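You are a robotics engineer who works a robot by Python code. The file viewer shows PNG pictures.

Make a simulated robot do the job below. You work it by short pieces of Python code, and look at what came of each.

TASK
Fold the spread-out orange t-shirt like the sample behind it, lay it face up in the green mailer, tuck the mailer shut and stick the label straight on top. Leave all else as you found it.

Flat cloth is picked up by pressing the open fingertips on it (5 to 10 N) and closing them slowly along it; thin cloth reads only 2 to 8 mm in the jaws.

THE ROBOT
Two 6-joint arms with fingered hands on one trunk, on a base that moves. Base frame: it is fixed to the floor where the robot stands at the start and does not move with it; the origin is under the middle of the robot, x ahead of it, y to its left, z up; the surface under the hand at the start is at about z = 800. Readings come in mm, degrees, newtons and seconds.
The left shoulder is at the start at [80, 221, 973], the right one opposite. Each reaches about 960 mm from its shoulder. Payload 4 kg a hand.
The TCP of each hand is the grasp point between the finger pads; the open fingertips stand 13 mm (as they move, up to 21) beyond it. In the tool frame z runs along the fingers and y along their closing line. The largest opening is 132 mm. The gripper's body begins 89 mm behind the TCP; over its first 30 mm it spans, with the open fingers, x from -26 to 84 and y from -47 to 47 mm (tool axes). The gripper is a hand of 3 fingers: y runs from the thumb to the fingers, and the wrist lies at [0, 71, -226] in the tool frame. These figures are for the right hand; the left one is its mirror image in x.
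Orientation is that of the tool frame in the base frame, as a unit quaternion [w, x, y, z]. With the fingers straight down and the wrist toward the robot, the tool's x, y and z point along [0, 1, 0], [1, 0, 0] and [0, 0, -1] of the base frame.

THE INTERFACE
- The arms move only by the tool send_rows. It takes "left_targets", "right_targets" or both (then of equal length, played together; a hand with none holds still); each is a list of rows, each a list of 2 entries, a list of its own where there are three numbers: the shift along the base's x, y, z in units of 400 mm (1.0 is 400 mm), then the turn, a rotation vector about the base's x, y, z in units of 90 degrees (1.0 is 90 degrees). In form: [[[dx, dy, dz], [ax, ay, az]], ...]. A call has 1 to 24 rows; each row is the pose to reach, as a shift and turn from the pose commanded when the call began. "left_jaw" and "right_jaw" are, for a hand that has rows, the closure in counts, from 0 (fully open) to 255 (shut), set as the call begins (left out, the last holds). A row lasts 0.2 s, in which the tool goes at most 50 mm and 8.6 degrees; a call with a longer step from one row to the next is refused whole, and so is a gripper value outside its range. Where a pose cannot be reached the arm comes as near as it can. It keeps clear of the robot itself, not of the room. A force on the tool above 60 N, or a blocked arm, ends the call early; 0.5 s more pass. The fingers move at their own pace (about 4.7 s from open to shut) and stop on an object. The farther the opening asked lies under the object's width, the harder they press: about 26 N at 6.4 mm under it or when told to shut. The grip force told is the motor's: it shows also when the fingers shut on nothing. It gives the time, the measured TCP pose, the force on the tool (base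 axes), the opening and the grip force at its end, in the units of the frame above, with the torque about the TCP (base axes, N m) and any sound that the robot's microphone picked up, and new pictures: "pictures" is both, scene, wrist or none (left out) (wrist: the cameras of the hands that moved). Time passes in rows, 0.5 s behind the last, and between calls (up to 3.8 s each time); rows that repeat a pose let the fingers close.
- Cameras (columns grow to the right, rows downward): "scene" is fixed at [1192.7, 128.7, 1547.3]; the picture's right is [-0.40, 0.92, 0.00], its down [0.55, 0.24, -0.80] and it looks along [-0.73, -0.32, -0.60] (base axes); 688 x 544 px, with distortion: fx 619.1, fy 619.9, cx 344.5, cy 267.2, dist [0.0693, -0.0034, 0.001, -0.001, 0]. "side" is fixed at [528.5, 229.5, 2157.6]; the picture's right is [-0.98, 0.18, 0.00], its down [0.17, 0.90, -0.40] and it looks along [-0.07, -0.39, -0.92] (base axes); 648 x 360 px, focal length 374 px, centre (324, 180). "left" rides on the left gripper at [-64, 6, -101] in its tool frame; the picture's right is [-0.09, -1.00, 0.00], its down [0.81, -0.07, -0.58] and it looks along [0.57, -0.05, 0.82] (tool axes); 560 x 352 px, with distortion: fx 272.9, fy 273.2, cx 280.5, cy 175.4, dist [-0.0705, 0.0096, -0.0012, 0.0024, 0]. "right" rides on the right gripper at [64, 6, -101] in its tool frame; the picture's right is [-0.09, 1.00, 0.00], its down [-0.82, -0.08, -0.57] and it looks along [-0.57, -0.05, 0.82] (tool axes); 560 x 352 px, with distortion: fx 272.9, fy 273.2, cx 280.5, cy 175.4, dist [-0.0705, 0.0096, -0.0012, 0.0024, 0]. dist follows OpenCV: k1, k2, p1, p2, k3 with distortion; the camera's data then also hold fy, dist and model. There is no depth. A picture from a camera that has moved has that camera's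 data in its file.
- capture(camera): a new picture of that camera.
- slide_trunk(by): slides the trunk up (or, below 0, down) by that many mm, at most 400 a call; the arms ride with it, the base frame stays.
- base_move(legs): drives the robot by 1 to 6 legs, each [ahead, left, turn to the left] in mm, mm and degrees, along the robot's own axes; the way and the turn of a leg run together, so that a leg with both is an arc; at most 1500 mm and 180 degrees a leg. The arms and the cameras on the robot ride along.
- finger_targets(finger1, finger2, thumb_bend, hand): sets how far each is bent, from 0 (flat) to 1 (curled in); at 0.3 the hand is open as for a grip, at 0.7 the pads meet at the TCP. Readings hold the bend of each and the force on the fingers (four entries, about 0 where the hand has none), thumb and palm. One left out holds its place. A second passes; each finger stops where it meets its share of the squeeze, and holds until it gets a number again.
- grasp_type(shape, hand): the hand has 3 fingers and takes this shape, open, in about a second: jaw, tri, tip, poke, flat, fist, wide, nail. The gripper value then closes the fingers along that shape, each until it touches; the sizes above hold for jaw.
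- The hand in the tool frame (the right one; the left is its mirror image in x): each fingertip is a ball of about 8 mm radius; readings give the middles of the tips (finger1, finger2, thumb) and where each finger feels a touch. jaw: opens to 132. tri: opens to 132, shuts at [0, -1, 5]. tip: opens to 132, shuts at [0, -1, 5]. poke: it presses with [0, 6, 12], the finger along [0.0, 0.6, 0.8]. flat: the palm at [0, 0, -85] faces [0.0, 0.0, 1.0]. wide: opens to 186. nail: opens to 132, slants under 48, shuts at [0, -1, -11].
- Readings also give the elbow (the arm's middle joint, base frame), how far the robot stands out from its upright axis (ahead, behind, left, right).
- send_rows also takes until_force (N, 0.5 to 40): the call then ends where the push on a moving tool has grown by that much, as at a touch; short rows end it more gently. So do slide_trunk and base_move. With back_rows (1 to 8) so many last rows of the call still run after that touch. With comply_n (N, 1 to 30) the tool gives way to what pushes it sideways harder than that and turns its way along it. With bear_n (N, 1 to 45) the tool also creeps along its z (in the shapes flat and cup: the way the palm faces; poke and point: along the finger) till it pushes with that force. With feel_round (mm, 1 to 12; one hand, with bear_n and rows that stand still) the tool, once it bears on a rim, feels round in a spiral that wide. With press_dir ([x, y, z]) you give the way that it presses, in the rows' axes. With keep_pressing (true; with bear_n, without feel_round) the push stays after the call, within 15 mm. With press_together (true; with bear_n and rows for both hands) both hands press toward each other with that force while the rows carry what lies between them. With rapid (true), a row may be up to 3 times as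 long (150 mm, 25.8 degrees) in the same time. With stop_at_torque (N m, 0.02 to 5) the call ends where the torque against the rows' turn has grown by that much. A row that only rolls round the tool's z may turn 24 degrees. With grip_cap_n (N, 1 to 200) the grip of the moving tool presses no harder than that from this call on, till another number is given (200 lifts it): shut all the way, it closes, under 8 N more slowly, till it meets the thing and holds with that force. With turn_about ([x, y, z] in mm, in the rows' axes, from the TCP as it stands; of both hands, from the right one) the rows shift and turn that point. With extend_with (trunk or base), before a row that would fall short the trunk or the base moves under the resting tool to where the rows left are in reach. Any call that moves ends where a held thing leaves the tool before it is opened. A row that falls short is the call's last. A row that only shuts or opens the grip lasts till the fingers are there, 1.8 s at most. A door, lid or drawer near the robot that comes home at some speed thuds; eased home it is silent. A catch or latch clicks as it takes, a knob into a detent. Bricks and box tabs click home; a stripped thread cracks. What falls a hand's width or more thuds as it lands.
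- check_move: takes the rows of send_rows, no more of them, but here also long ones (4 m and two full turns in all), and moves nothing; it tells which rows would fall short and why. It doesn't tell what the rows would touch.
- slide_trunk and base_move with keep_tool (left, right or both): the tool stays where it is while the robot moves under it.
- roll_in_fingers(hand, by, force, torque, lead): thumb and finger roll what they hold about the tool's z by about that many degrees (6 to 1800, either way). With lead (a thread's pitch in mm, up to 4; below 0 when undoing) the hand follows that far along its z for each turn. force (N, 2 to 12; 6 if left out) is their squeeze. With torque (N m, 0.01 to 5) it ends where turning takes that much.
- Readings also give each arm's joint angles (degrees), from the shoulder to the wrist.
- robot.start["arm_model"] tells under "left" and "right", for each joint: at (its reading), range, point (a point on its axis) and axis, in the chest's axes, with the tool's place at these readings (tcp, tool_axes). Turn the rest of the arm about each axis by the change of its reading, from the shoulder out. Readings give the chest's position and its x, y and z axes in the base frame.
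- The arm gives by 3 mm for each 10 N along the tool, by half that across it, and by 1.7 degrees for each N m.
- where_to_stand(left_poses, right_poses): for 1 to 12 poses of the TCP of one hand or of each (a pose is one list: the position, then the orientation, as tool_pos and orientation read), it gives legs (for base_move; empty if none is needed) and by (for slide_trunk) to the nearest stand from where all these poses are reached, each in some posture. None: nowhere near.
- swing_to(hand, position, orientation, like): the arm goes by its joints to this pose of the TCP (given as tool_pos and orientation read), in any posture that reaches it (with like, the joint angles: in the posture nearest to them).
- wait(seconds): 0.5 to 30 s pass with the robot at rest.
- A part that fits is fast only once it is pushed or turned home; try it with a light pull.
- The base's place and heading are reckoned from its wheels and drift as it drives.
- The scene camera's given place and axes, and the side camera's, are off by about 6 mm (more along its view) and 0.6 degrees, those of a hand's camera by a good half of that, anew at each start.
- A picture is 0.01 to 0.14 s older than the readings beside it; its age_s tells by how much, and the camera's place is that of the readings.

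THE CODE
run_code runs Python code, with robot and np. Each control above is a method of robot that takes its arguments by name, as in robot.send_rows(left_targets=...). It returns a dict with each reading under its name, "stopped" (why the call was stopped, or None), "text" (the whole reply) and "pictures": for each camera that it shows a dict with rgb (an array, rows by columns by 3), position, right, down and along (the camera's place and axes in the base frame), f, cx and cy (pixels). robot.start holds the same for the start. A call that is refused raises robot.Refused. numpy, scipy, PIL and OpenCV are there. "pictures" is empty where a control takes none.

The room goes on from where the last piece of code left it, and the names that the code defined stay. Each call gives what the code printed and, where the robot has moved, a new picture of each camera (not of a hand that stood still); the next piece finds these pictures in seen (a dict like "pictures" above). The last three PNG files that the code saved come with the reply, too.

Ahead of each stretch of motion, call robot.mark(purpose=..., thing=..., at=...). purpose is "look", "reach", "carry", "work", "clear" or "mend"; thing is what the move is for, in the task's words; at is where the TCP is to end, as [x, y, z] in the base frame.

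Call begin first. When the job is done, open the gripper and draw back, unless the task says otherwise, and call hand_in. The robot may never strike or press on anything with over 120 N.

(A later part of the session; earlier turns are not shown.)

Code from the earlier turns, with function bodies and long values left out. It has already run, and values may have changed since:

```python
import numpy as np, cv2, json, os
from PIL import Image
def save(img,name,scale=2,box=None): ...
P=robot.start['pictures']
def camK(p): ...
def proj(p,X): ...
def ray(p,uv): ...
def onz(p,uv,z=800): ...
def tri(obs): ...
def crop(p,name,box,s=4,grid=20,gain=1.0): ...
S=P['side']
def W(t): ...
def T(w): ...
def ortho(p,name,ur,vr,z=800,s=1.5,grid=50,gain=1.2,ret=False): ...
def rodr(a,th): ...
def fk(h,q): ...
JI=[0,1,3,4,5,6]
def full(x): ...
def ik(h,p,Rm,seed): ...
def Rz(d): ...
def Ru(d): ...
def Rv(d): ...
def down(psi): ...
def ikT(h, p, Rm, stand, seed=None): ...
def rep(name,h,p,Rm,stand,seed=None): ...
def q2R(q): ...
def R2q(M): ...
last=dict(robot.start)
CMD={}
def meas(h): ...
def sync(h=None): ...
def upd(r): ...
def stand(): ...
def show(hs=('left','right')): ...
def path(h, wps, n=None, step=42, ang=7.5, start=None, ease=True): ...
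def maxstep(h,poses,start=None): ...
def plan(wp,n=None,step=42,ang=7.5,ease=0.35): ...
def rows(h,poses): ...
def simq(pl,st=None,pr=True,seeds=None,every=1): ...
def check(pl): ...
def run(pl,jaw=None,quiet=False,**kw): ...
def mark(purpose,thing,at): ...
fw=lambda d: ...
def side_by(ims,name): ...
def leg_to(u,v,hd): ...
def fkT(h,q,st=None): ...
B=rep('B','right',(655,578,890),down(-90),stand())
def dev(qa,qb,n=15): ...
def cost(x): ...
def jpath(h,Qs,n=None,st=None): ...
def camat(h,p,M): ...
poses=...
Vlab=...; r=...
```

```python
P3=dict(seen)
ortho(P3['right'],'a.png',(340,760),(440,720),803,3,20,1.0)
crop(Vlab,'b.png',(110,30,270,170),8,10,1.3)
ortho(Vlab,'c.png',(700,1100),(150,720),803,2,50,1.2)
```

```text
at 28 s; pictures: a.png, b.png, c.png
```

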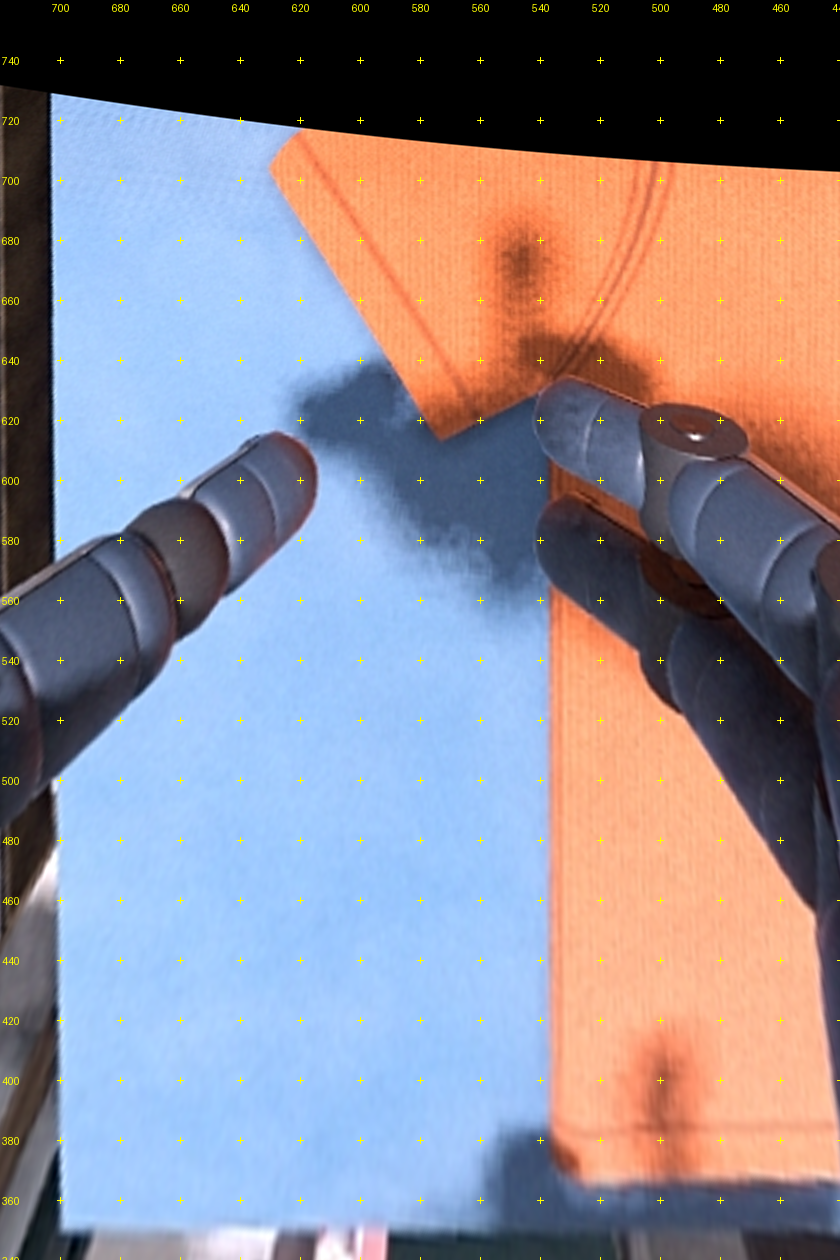

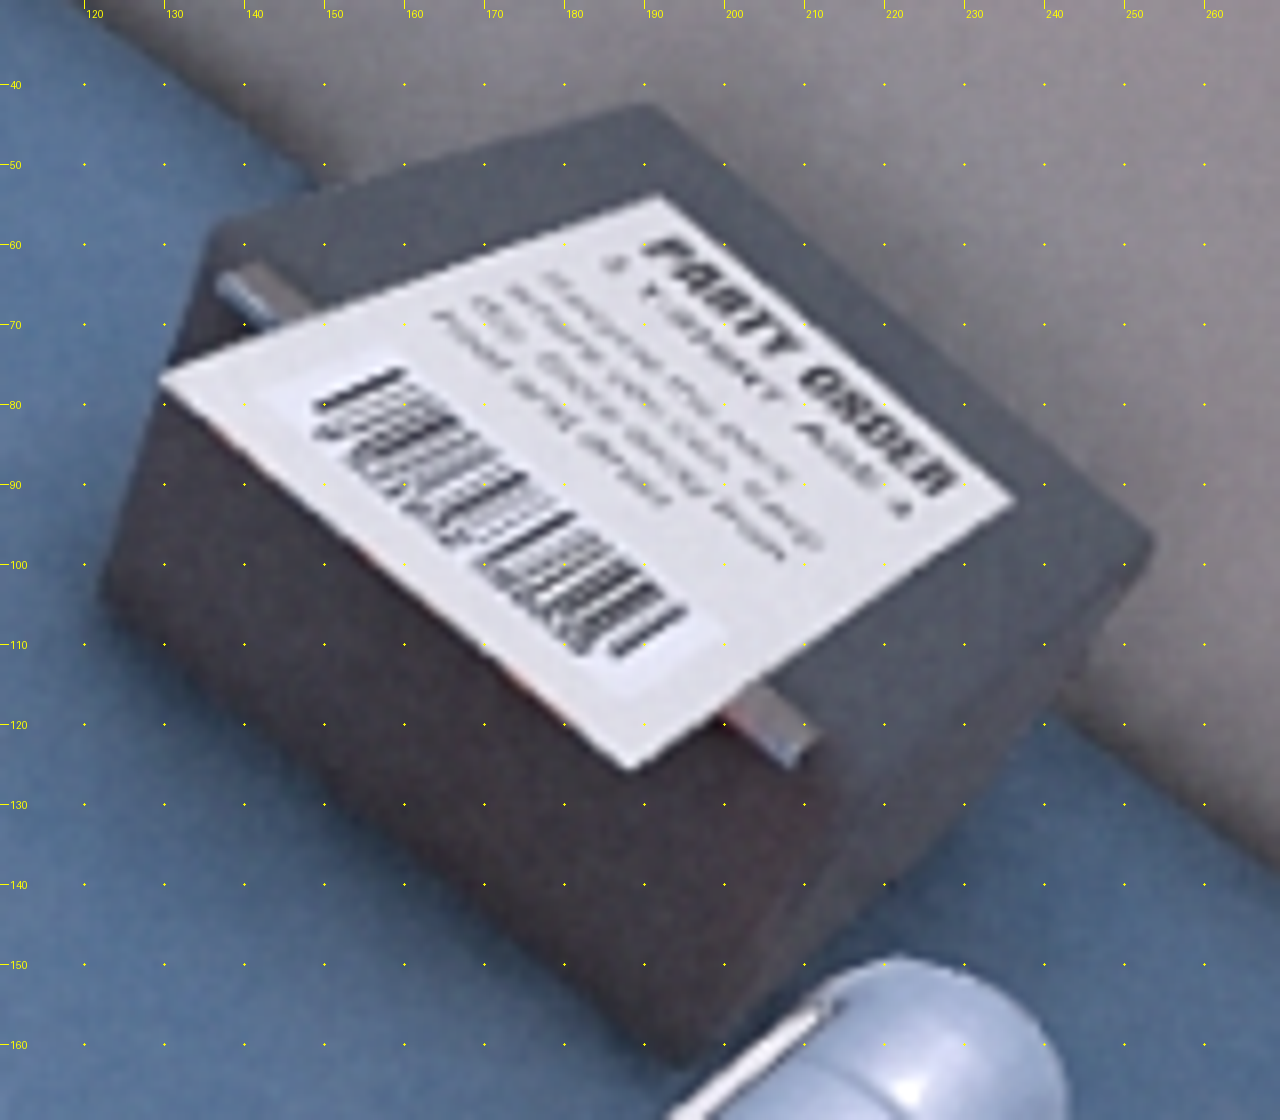

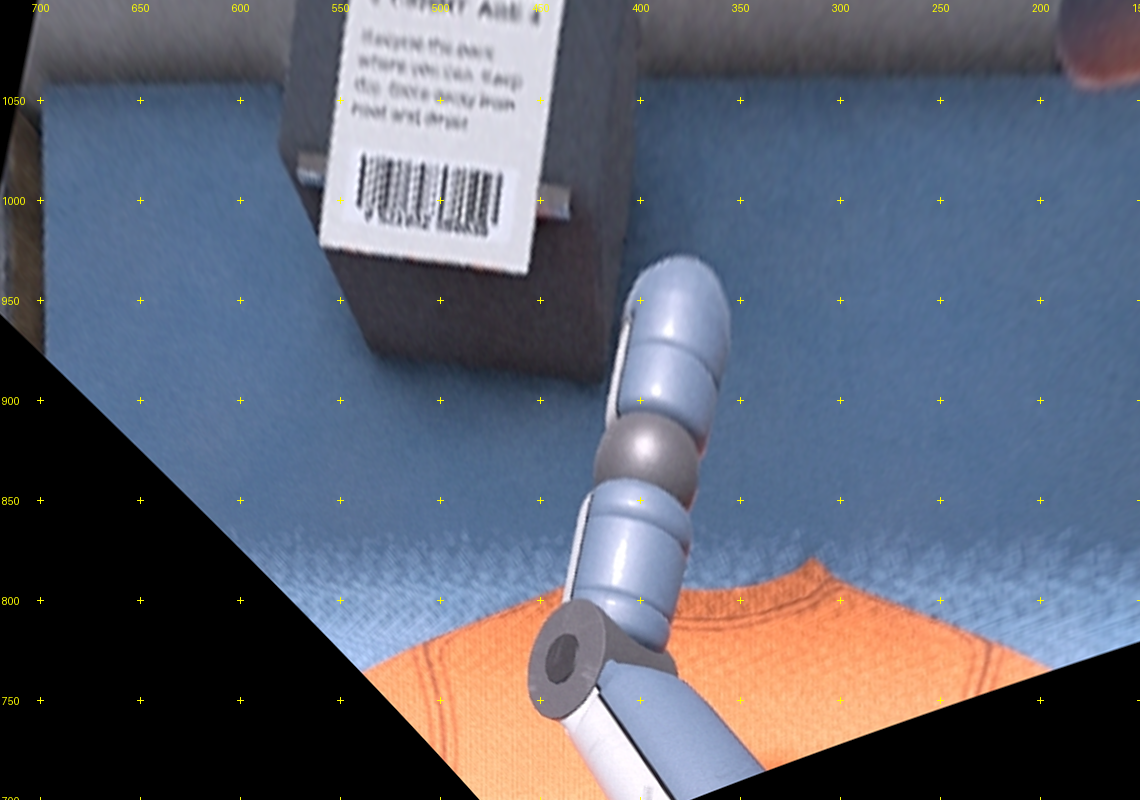

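```python
for k,a,b in [('nearL',(162.7,290.7),(129.3,77)),('nearR',(177.3,270),(188.3,126)),('farL',(135.7,273),(192,53.7)),('farR',(150.8,253),(236.7,92))]:
    X,e=tri([(S,a),(Vlab,b)]); print(k,T(X).round(1),e)
pl=plan({'left':[((388,513.5,822),down(90))],'right':[((686,584,850),down(-106)),((692,586,822),down(-110))]},n=7)
simq(pl,every=10); check(pl)
mark('reach','orange t-shirt (left hem corner and sleeve)',(388,513.5,815))
r=run(pl,jaw={'left':200,'right':185})
def hold(hs,n): return {h:[CMD[h]]*n for h in hs}
r=run(hold(('left','right'),5),bear_n=7,pictures='wrist')
print(r['text'])
```

```text
nearL [882.2 519.5 878. ] [2.1, 2.1]
nearR [869.1 444.  881.8] [0.6, 0.6]
farL [994.5 503.5 881. ] [0.8, 0.8]
farR [982.5 427.6 882.5] [0.1, 0.1]
l 0 [381 516 883] q [   7  -31  140   42 -110   97] e0 m5 elb [  48  541 1030] wr [ 380  586 1109]
l 6 [388 514 822] q [   6  -31  130   41 -101   91] e0 m14 elb [  47  544 1031] wr [ 388  584 1048]
r 0 [660 579 889] q [-40  36  64  30 -73 131] e0 m41 elb [ 397  284 1091] wr [ 657  508 1114]
r 6 [692 586 822] q [-41  40  46  23 -52 142] e0 m30 elb [ 412  298 1110] wr [ 668  519 1048]
every row is in reach
left fingertips at the last pose, as now bent (base frame): [[627.0, 248.0, 817.0], [606.0, 261.0, 817.0], [586.0, 205.0, 818.0]]
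right fingertips at the last pose, as now bent (base frame): [[882.0, 104.0, 816.0], [867.0, 123.0, 816.0], [920.0, 149.0, 817.0]]
left p [388.  513.6 821.6] y [ 0.  1. -0.] z [-0. -0. -1.] F [-0.7 -0.6 -0.5] gap 28.8 gf 0.1 q [   7  -31  130   41 -101   90]
right p [691.2 586.6 821.4] y [-0.34 -0.94  0.  ] z [ 0. -0. -1.] F [0.1 0.3 0.6] gap 36.9 gf 0.0 q [-41  40  46  23 -52 142]
stopped: None | clock 30.2 | stand [127.7 341.2   0.4 399.5]
left p [387.7 513.6 815.2] y [ 0.  1. -0.] z [ 0. -0. -1.] F [-0.4  0.2 11.5] gap 30.0 gf 0.0 q [   7  -31  128   40 -100   89]
right p [691.3 586.9 816.3] y [-0.34 -0.94 -0.  ] z [-0.  0. -1.] F [-1.  -0.4  7.5] gap 36.6 gf 0.0 q [-41  40  44  24 -50 141]
stopped: None | clock 31.8 | stand [125.9 340.6   0.4 399.6]
clock: 31.8
left_tool_pos: [600.9, 230.1, 815.2]
left_orientation: [0.0, 0.277, 0.961, -0.001]
left_force: [-0.2, 0.4, 11.5]
left_mean force: [-0.18, -0.43, 4.43]
left_torque: [0.23, 0.04, -0.01]
left_finger_gap: 30.0
left_grasp_force: 0.0
left_shape: jaw
left_bend: [0.61, 0.62, 0.61]
left_finger forces: [0.0, 0.0, 0.0, 0.0, 0.1, 0.0]
left_fingertips: [[-12.9, 21.7, 5.1], [11.8, 21.8, 5.4], [-0.2, -22.9, 3.3]]
left_joint angles: [6.9, -31.0, 0.0, 128.3, 40.5, -100.3, 89.0]
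left_elbow: [326.0, 434.0, 1032.0]
right_tool_pos: [897.3, 131.4, 816.3]
right_orientation: [-0.001, 0.899, -0.438, 0.0]
right_force: [-1.0, 0.2, 7.5]
right_mean force: [-0.49, 0.18, 4.63]
right_torque: [0.0, 0.03, 0.04]
right_finger_gap: 36.6
right_grasp_force: 0.0
right_shape: jaw
right_bend: [0.59, 0.59, 0.59]
right_finger forces: [0.0, 0.0, 0.0, 0.1, 0.0, 0.0]
right_fingertips: [[12.0, 26.0, 5.2], [-11.5, 26.1, 5.7], [-0.1, -26.2, 4.3]]
right_joint angles: [-40.8, 40.4, 0.0, 43.6, 23.9, -50.1, 141.3]
right_elbow: [509.0, 34.0, 1112.0]
left joints allow a turn about the tool's z of: [20.0, -70.0]
right joints allow a turn about the tool's z of: [20.0, -30.0]
trunk travel left (down, up): [-625.0, 215.0]
robot x, y, heading: [285.7, 220.3, -31.7]
stands out: [650.0, 290.0, 310.0, 320.0]
chest position: [288.7, 221.2, 1376.3]
chest axes: [[0.8514, -0.5245, -0.0003], [0.5245, 0.8514, -0.0006], [0.0006, 0.0003, 1.0]]
at 32 s; pictures: scene, right, left, side
```

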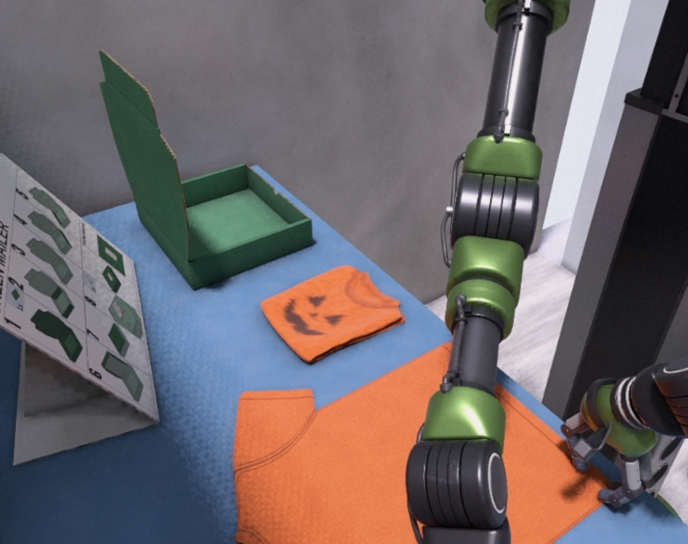

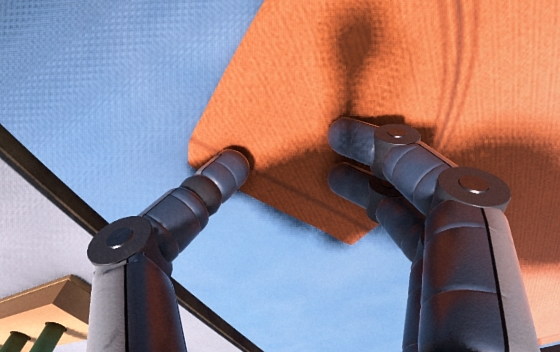

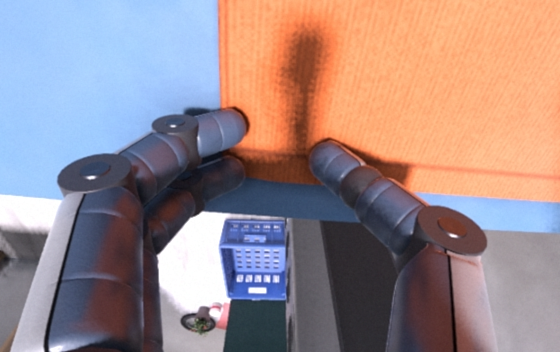

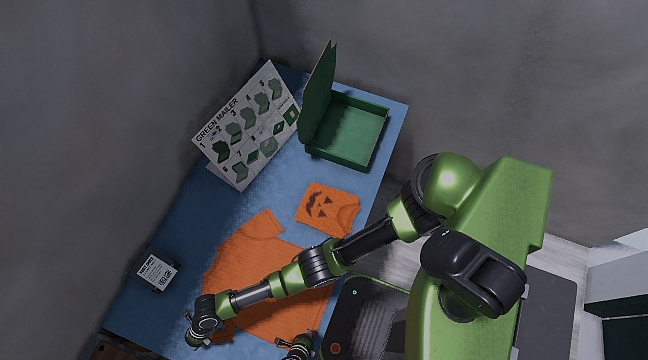

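```python
def shiftrows(d,n,extra=0):
    return {h:[(CMD[h][0]+np.array(v,float)*min(1,(i+1)/n),CMD[h][1]) for i in range(n+extra)] for h,v in d.items()}
mark('work','orange t-shirt (pinch left side)',(388,504,815))
r=run(shiftrows({'left':(0,-9,0),'right':(-4,-11,0)},6,3),jaw={'left':255,'right':255},bear_n=7,pictures='wrist')
for h in('left','right'): print(last[h+'_fingertips'],last[h+'_finger forces'])
def two(name,pics,box=(160,60,420,260),s=3,gain=1.2):
    ims=[]
    for k in ('left','right'):
        if k in pics: crop(pics[k],'/tmp/t.png',box,s,0,gain); ims.append(Image.open('/tmp/t.png').copy())
    side_by(ims,name)
two('a.png',r['pictures'])
```

```text
left p [388.4 504.4 815.5] y [ 0.  1. -0.] z [ 0. -0. -1.] F [ 1.5 -0.5  3.1] gap 0.0 gf 26.4 q [  4 -31 128  40 -98  91]
right p [687.9 576.7 816.7] y [-0.34 -0.94 -0.01] z [ 0.  0. -1.] F [-0.9 -0.4  8. ] gap 7.5 gf 13.7 q [-40  38  49  24 -52 142]
stopped: None | clock 34.3 | stand [126.3 340.5   0.4 399.5]
[[-12.3, 2.4, 5.2], [11.3, 2.9, 4.7], [0.6, -8.5, 2.3]] [0.1, 0.0, 0.0, 0.0, 0.0, 0.1]
[[12.0, 1.9, 4.9], [-12.4, 2.9, 4.9], [0.0, -23.9, 4.7]] [0.0, 0.0, 0.1, 0.0, 0.0, 0.0]
at 34 s; pictures: scene, right, left, side, t.png, a.png
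```

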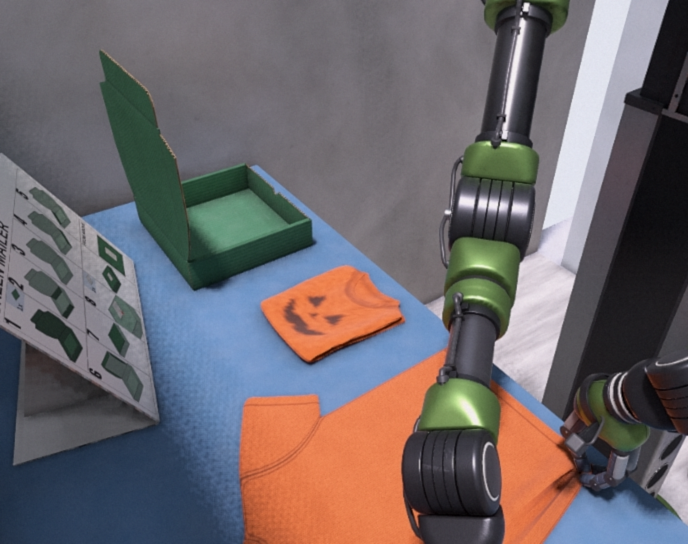

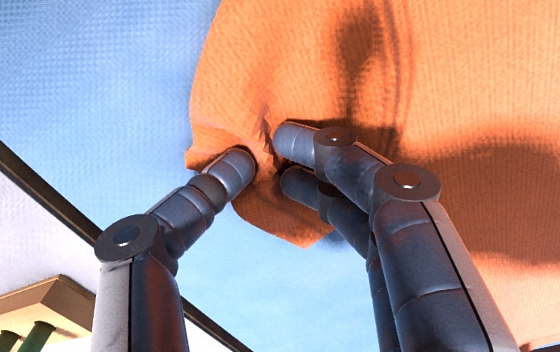

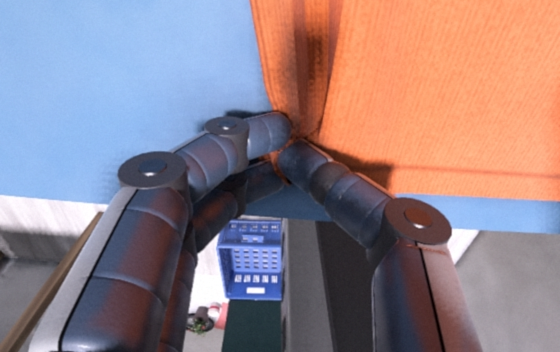

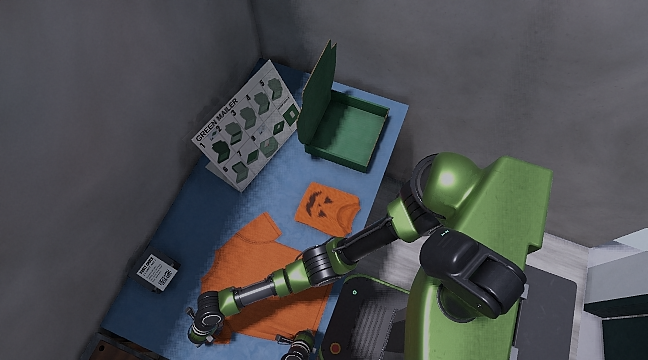

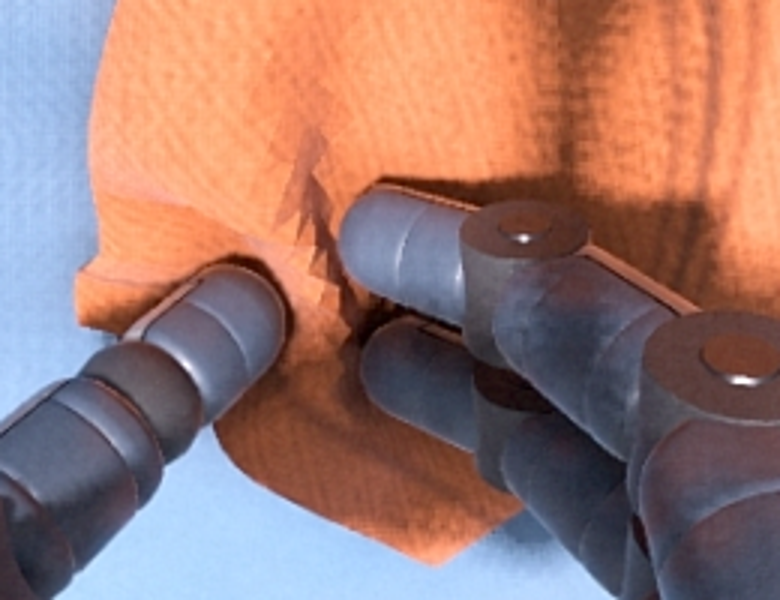

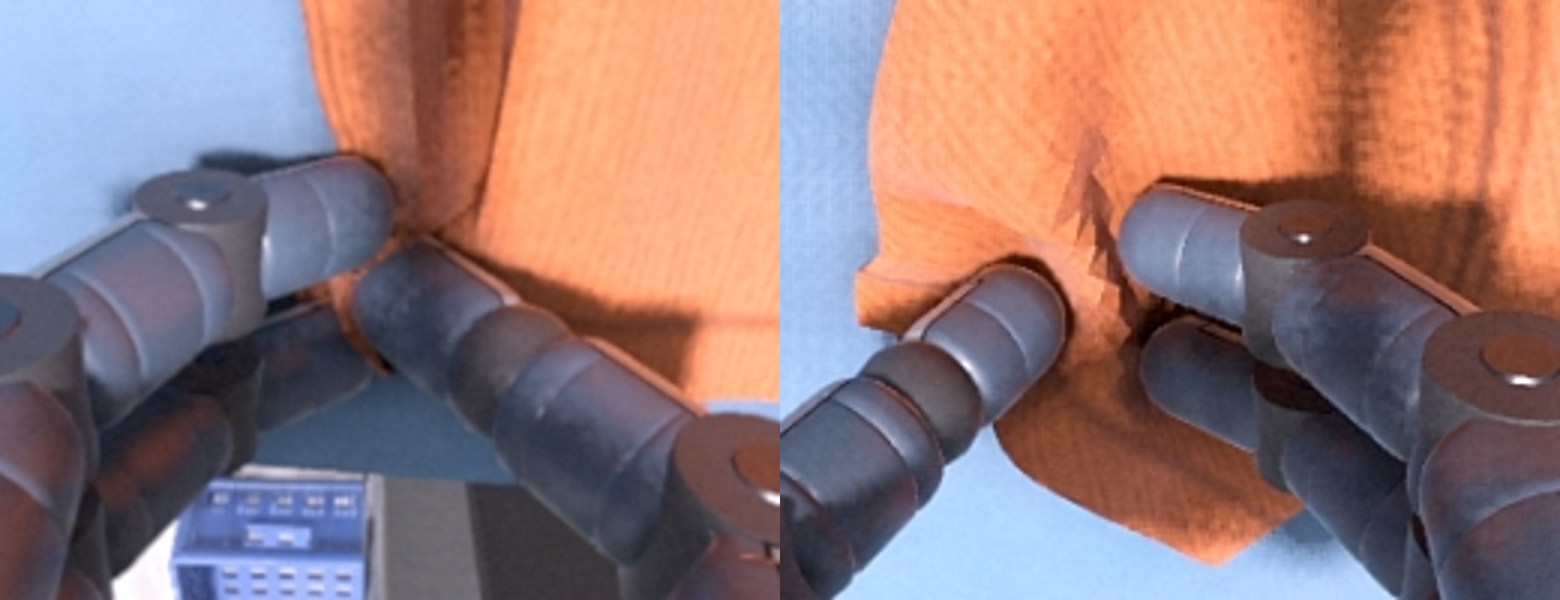

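```python
def two(name,pics,box=(160,60,420,260),s=3,gain=1.2):
    ims=[]
    for k in ('left','right'):
        if k in pics:
            img=np.clip((pics[k]['rgb']/255.)**(1/gain)*255,0,255).astype(np.uint8)
            im=Image.fromarray(img).crop(box); ims.append(im.resize((int(im.width*s),int(im.height*s)),Image.BICUBIC))
    side_by(ims,name)
r=run(hold(('right',),6),jaw={'right':255},bear_n=3,pictures='wrist')
for h in('left','right'): print(last[h+'_fingertips'],last[h+'_finger forces'])
two('a.png',r['pictures'])
ortho(robot.capture(camera='side')['pictures']['side'],'b.png',(320,860),(60,700),805,2)
```

```text
right p [687.5 575.8 814.1] y [-0.34 -0.94  0.  ] z [ 0.  0. -1.] F [-0.3  0.4  3.2] gap 6.0 gf 26.4 q [-40  38  48  24 -52 142]
stopped: None | clock 35.6 | stand [127.1 340.8   0.4 399.5]
[[-12.3, 2.4, 5.2], [11.3, 2.9, 4.7], [0.6, -8.5, 2.3]] [0.0, 0.1, 0.1, 0.1, 0.0, 0.1]
[[12.1, -3.2, 3.4], [-11.9, -1.9, 3.2], [0.6, -13.5, 1.1]] [0.0, 0.0, 0.0, 0.0, 0.0, 0.1]
at 36 s; pictures: scene, side, a.png, b.png
```

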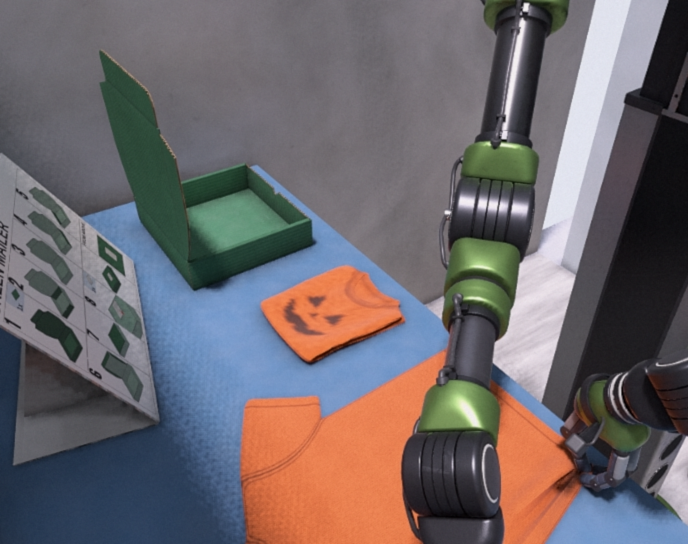

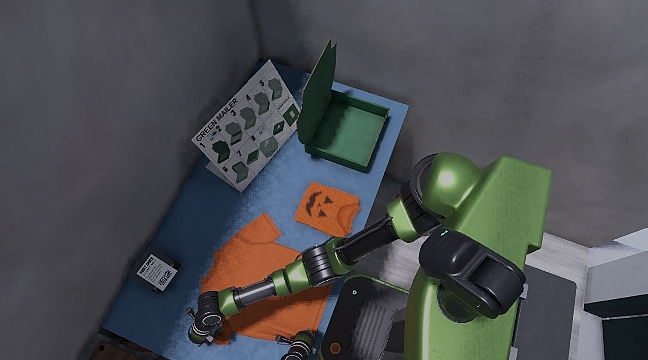

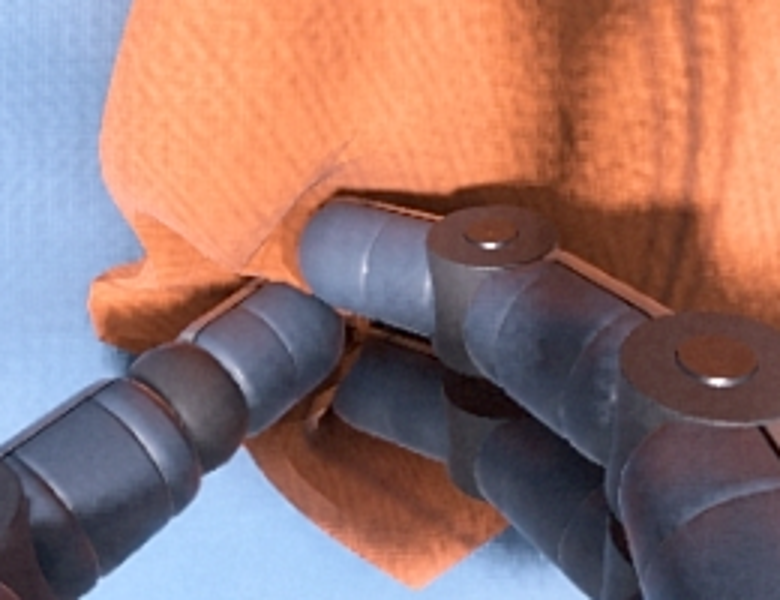

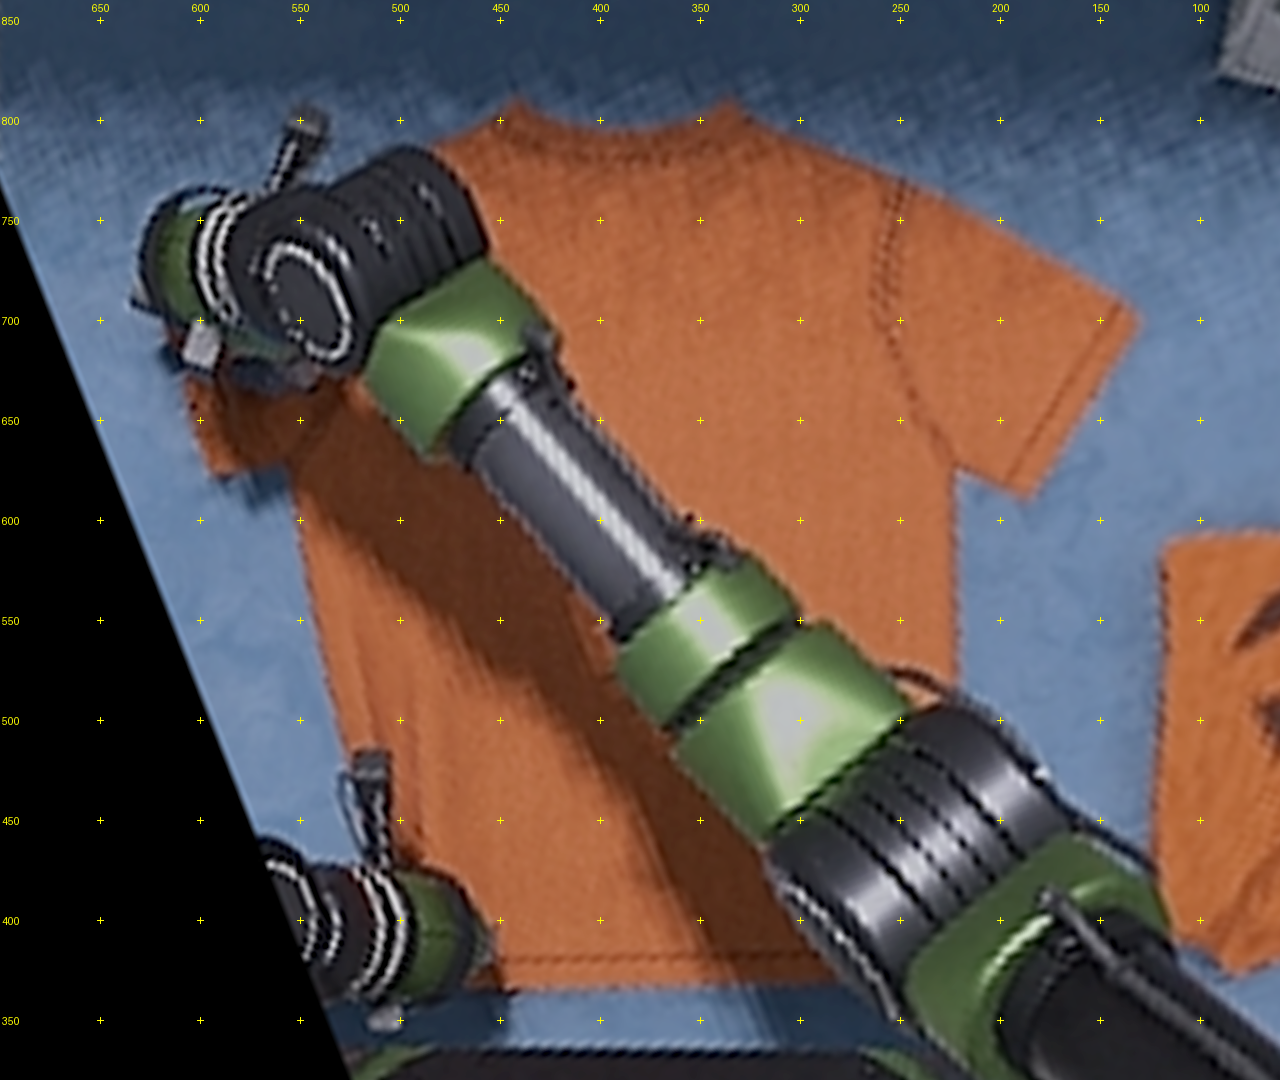

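```python
sync()
def arc(h,vf,vend,zend,height,tilt,ths,uend=None,start=None):
    p0,M0=start or CMD[h]; out=[]
    for t in ths:
        c=(1-np.cos(np.radians(t)))/2
        p=np.array([p0[0]+((uend or p0[0])-p0[0])*c,p0[1]+(vend-p0[1])*c,p0[2]+(zend-p0[2])*c+height*np.sin(np.radians(t))])
        out.append((p,Ru(tilt*t/180)@M0))
    return out
ths=np.linspace(0,180,21)[1:]
F1={'left':arc('left',472,435,826,36,35,ths,389),'right':arc('right',476,357,826,92,35,ths,688)}
simq(F1,every=5)
mark('work','orange t-shirt (fold left side in)',F1['right'][-1][0])
r=run({h:v[:9] for h,v in F1.items()},pictures='wrist')
two('a.png',r['pictures'],(100,20,460,300),2.2)
```

```text
l 0 [388 504 821] q [  2 -31 130  39 -99  94] e0 m16 elb [  45  556 1031] wr [ 389  569 1049]
l 5 [389 490 847] q [-13 -29 135  29 -97 109] e0 m12 elb [  58  596 1027] wr [ 389  520 1081]
l 10 [389 464 857] q [-30 -25 134  18 -98 124] e0 m13 elb [  97  623 1016] wr [ 389  458 1093]
l 15 [389 442 846] q [ -42  -20  128    9 -100  134] e0 m15 elb [ 137  622 1007] wr [ 389  399 1079]
l 19 [389 435 826] q [ -47  -17  121    4 -101  138] e0 m14 elb [ 157  614 1002] wr [ 389  365 1052]
r 0 [688 574 829] q [-40  36  53  25 -55 142] e0 m30 elb [ 401  282 1093] wr [ 663  501 1052]
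r 5 [688 531 891] q [-33  27  76  33 -65 141] e0 m31 elb [ 379  235 1057] wr [ 663  424 1101]
r 10 [688 449 912] q [-22  19  89  46 -71 135] e0 m37 elb [ 353  182 1031] wr [ 664  312 1103]
r 15 [688 378 879] q [-11  13  88  61 -72 121] e0 m43 elb [ 328  145 1016] wr [ 664  213 1047]
r 19 [688 357 826] q [ -6  12  77  73 -71 107] e0 m44 elb [ 324  134 1015] wr [664 173 973]
left p [388.1 486.5 848.3] y [0.   0.98 0.2 ] z [ 0.01  0.2  -0.98] F [ 0.  -0.2 -1. ] gap 0.0 gf 26.4 q [-16 -30 135  27 -96 111]
right p [687.8 519.2 896.2] y [-0.34 -0.92 -0.2 ] z [ 0.    0.21 -0.98] F [ 0.   0.5 -0.7] gap 0.0 gf 0.0 q [-32  26  79  34 -66 141]
stopped: stopped in row 7 (right hand): the held thing left the tool; the commanded pose is now the measured one | clock 37.4 | stand [127.6 340.5   0.4 399.5]
at 38 s; pictures: scene, right, left, side, a.png
```

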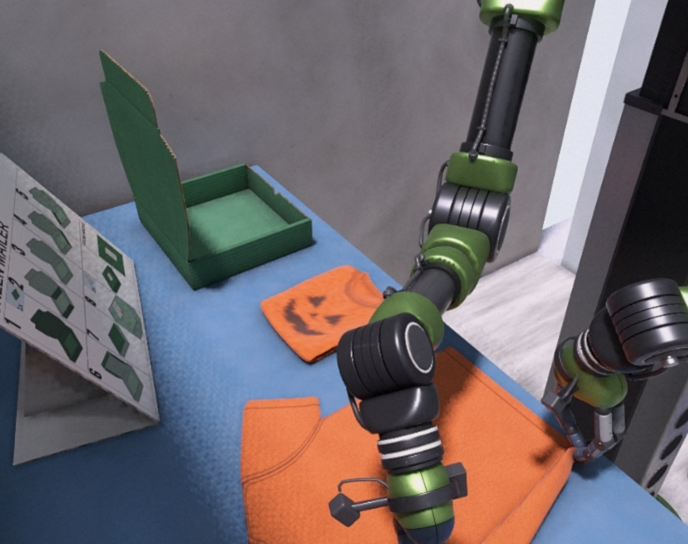

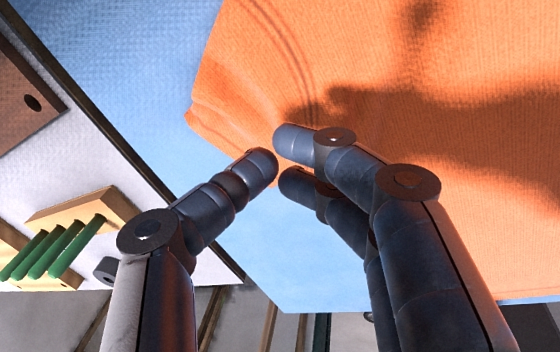

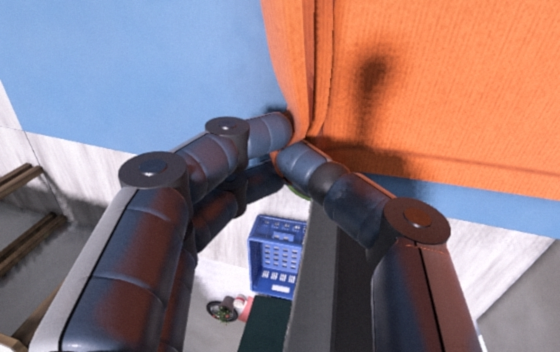

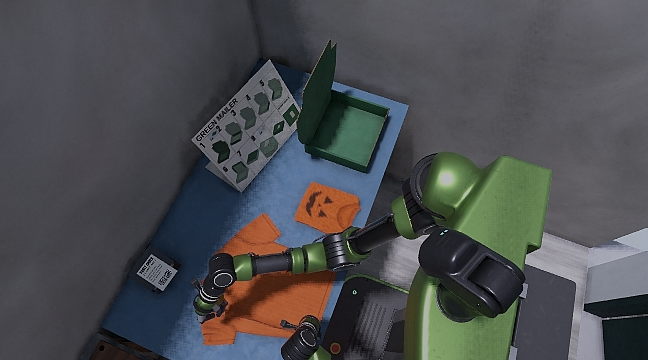

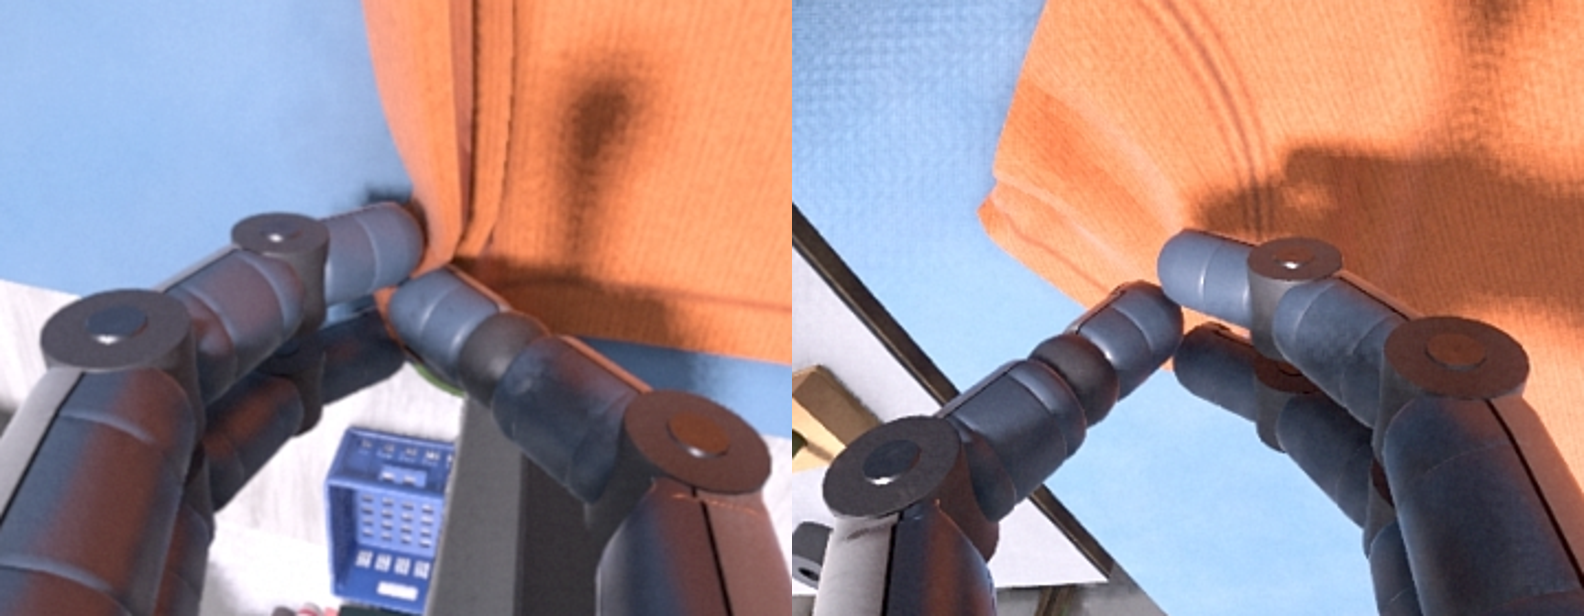

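```python
P4=dict(seen)
a=ortho(P4['right'],None,(500,820),(420,700),803,2.8,20,1.0,True)
b=ortho(P4['side'],None,(500,820),(420,700),805,2.8,20,1.2,True)
side_by([a,b],'a.png')
ortho(P4['scene'],'b.png',(320,860),(60,700),807,2,50,1.0)
print(last['right_fingertips'],last['left_fingertips'])
```

```text
[[11.9, 2.2, 4.8], [-11.9, 2.5, 4.4], [-0.1, -13.0, 3.9]] [[-12.3, 2.4, 5.2], [11.3, 2.9, 4.7], [-0.1, -8.0, 3.5]]
at 38 s; pictures: a.png, b.png
```

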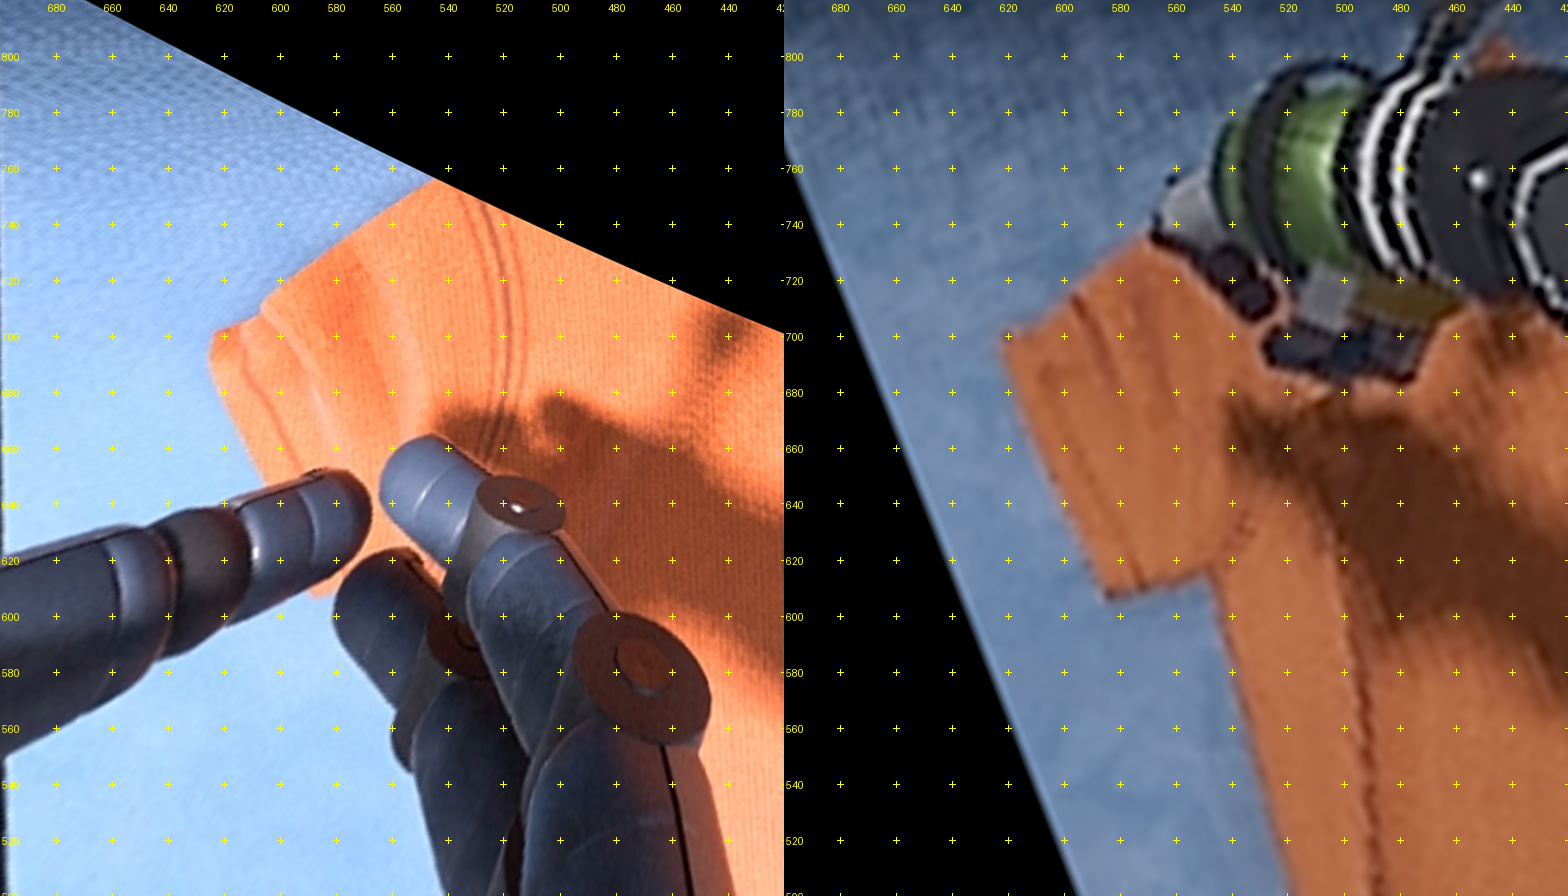

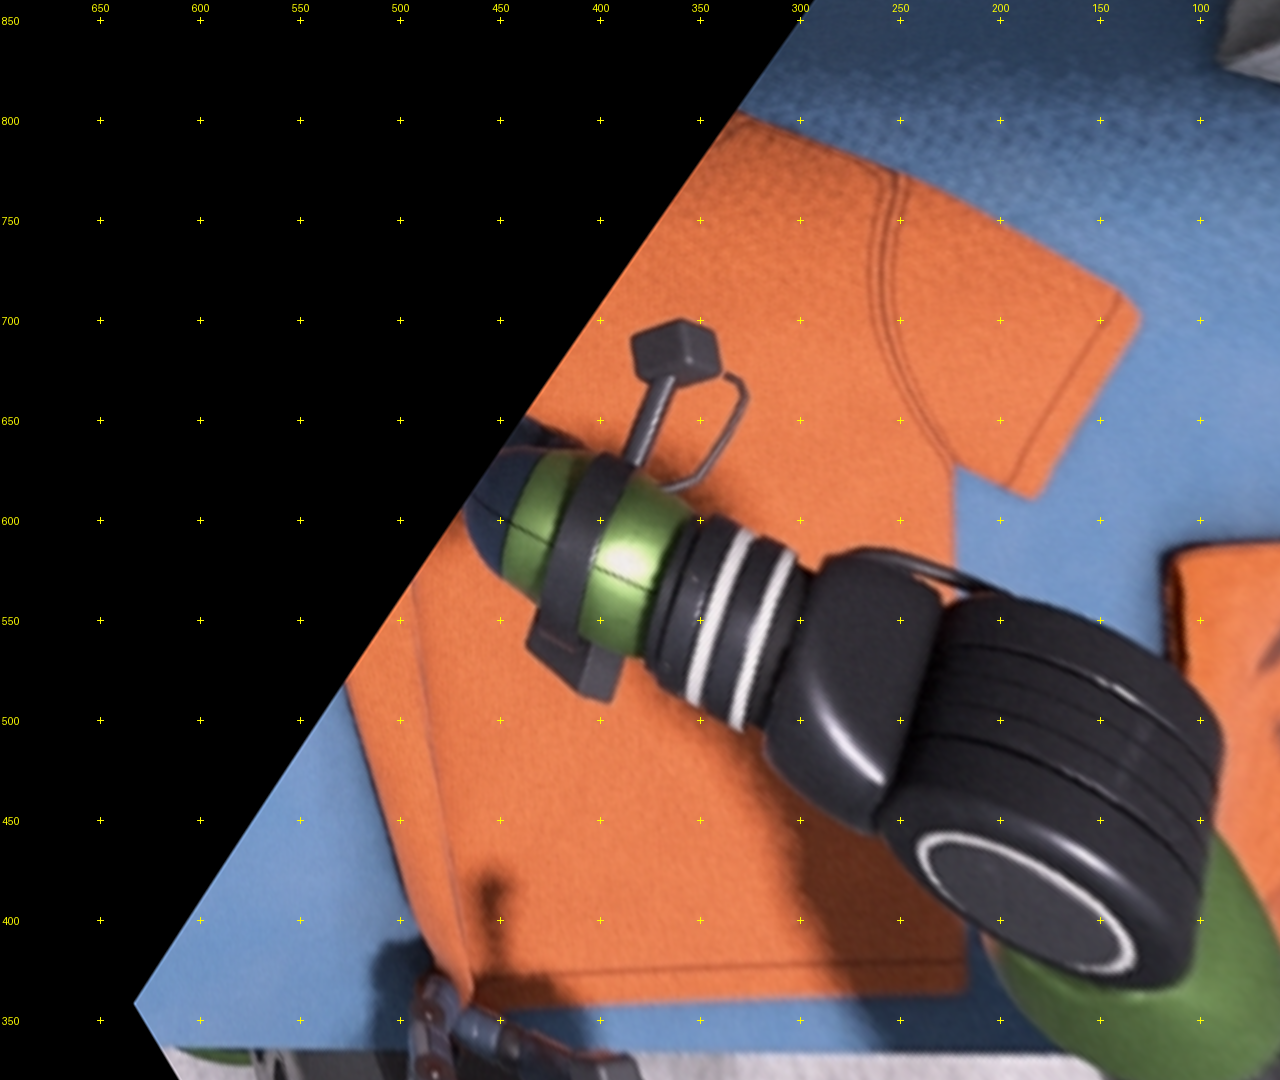

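```python
mark('mend','orange t-shirt (left sleeve, new pinch)',(681,576,817))
pl=plan({'right':[((683,566,850),down(-93)),((681,576,821),down(-88))]},n=8)
simq(pl,every=10)
r=run(pl,jaw={'right':157})
r=run(hold(('right',),4),bear_n=5,pictures='wrist'); a0=r['pictures']['right']
r=run(shiftrows({'right':(0.5,-22,0)},9,5),jaw={'right':255},bear_n=5,pictures='wrist')
print(last['right_fingertips'])
two('a.png',{'left':a0,'right':r['pictures']['right']})
```

```text
r 0 [687 525 895] q [-33  27  77  34 -67 140] e0 m32 elb [ 380  231 1056] wr [ 665  417 1105]
r 7 [681 576 821] q [-39  41  44  35 -63 117] e0 m42 elb [ 421  293 1115] wr [ 683  505 1047]
right p [681.1 576.2 821.3] y [ 0.03 -1.    0.  ] z [-0.01 -0.   -1.  ] F [ 0.3 -0.5  0.5] gap 50.4 gf 0.2 q [-39  41  44  35 -63 117]
stopped: None | clock 39.8 | stand [127.8 341.4   0.4 399.5]
right p [681.  576.6 816.6] y [ 0.03 -1.    0.  ] z [-0. -0. -1.] F [-0.5 -0.4  4.1] gap 50.7 gf 0.1 q [-39  41  42  36 -62 116]
stopped: None | clock 40.9 | stand [127.2 341.    0.4 399.6]
right p [682.1 556.3 815.2] y [ 0.03 -1.   -0.  ] z [-0.  0. -1.] F [0.8 4.4 2.6] gap 6.6 gf 25.6 q [-37  38  48  36 -65 116]
stopped: None | clock 44.0 | stand [127.6 341.7   0.4 399.5]
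[[12.5, -2.8, 1.3], [-12.0, -2.0, 3.2], [0.3, -16.0, 1.7]]
at 44 s; pictures: scene, right, side, a.png
```

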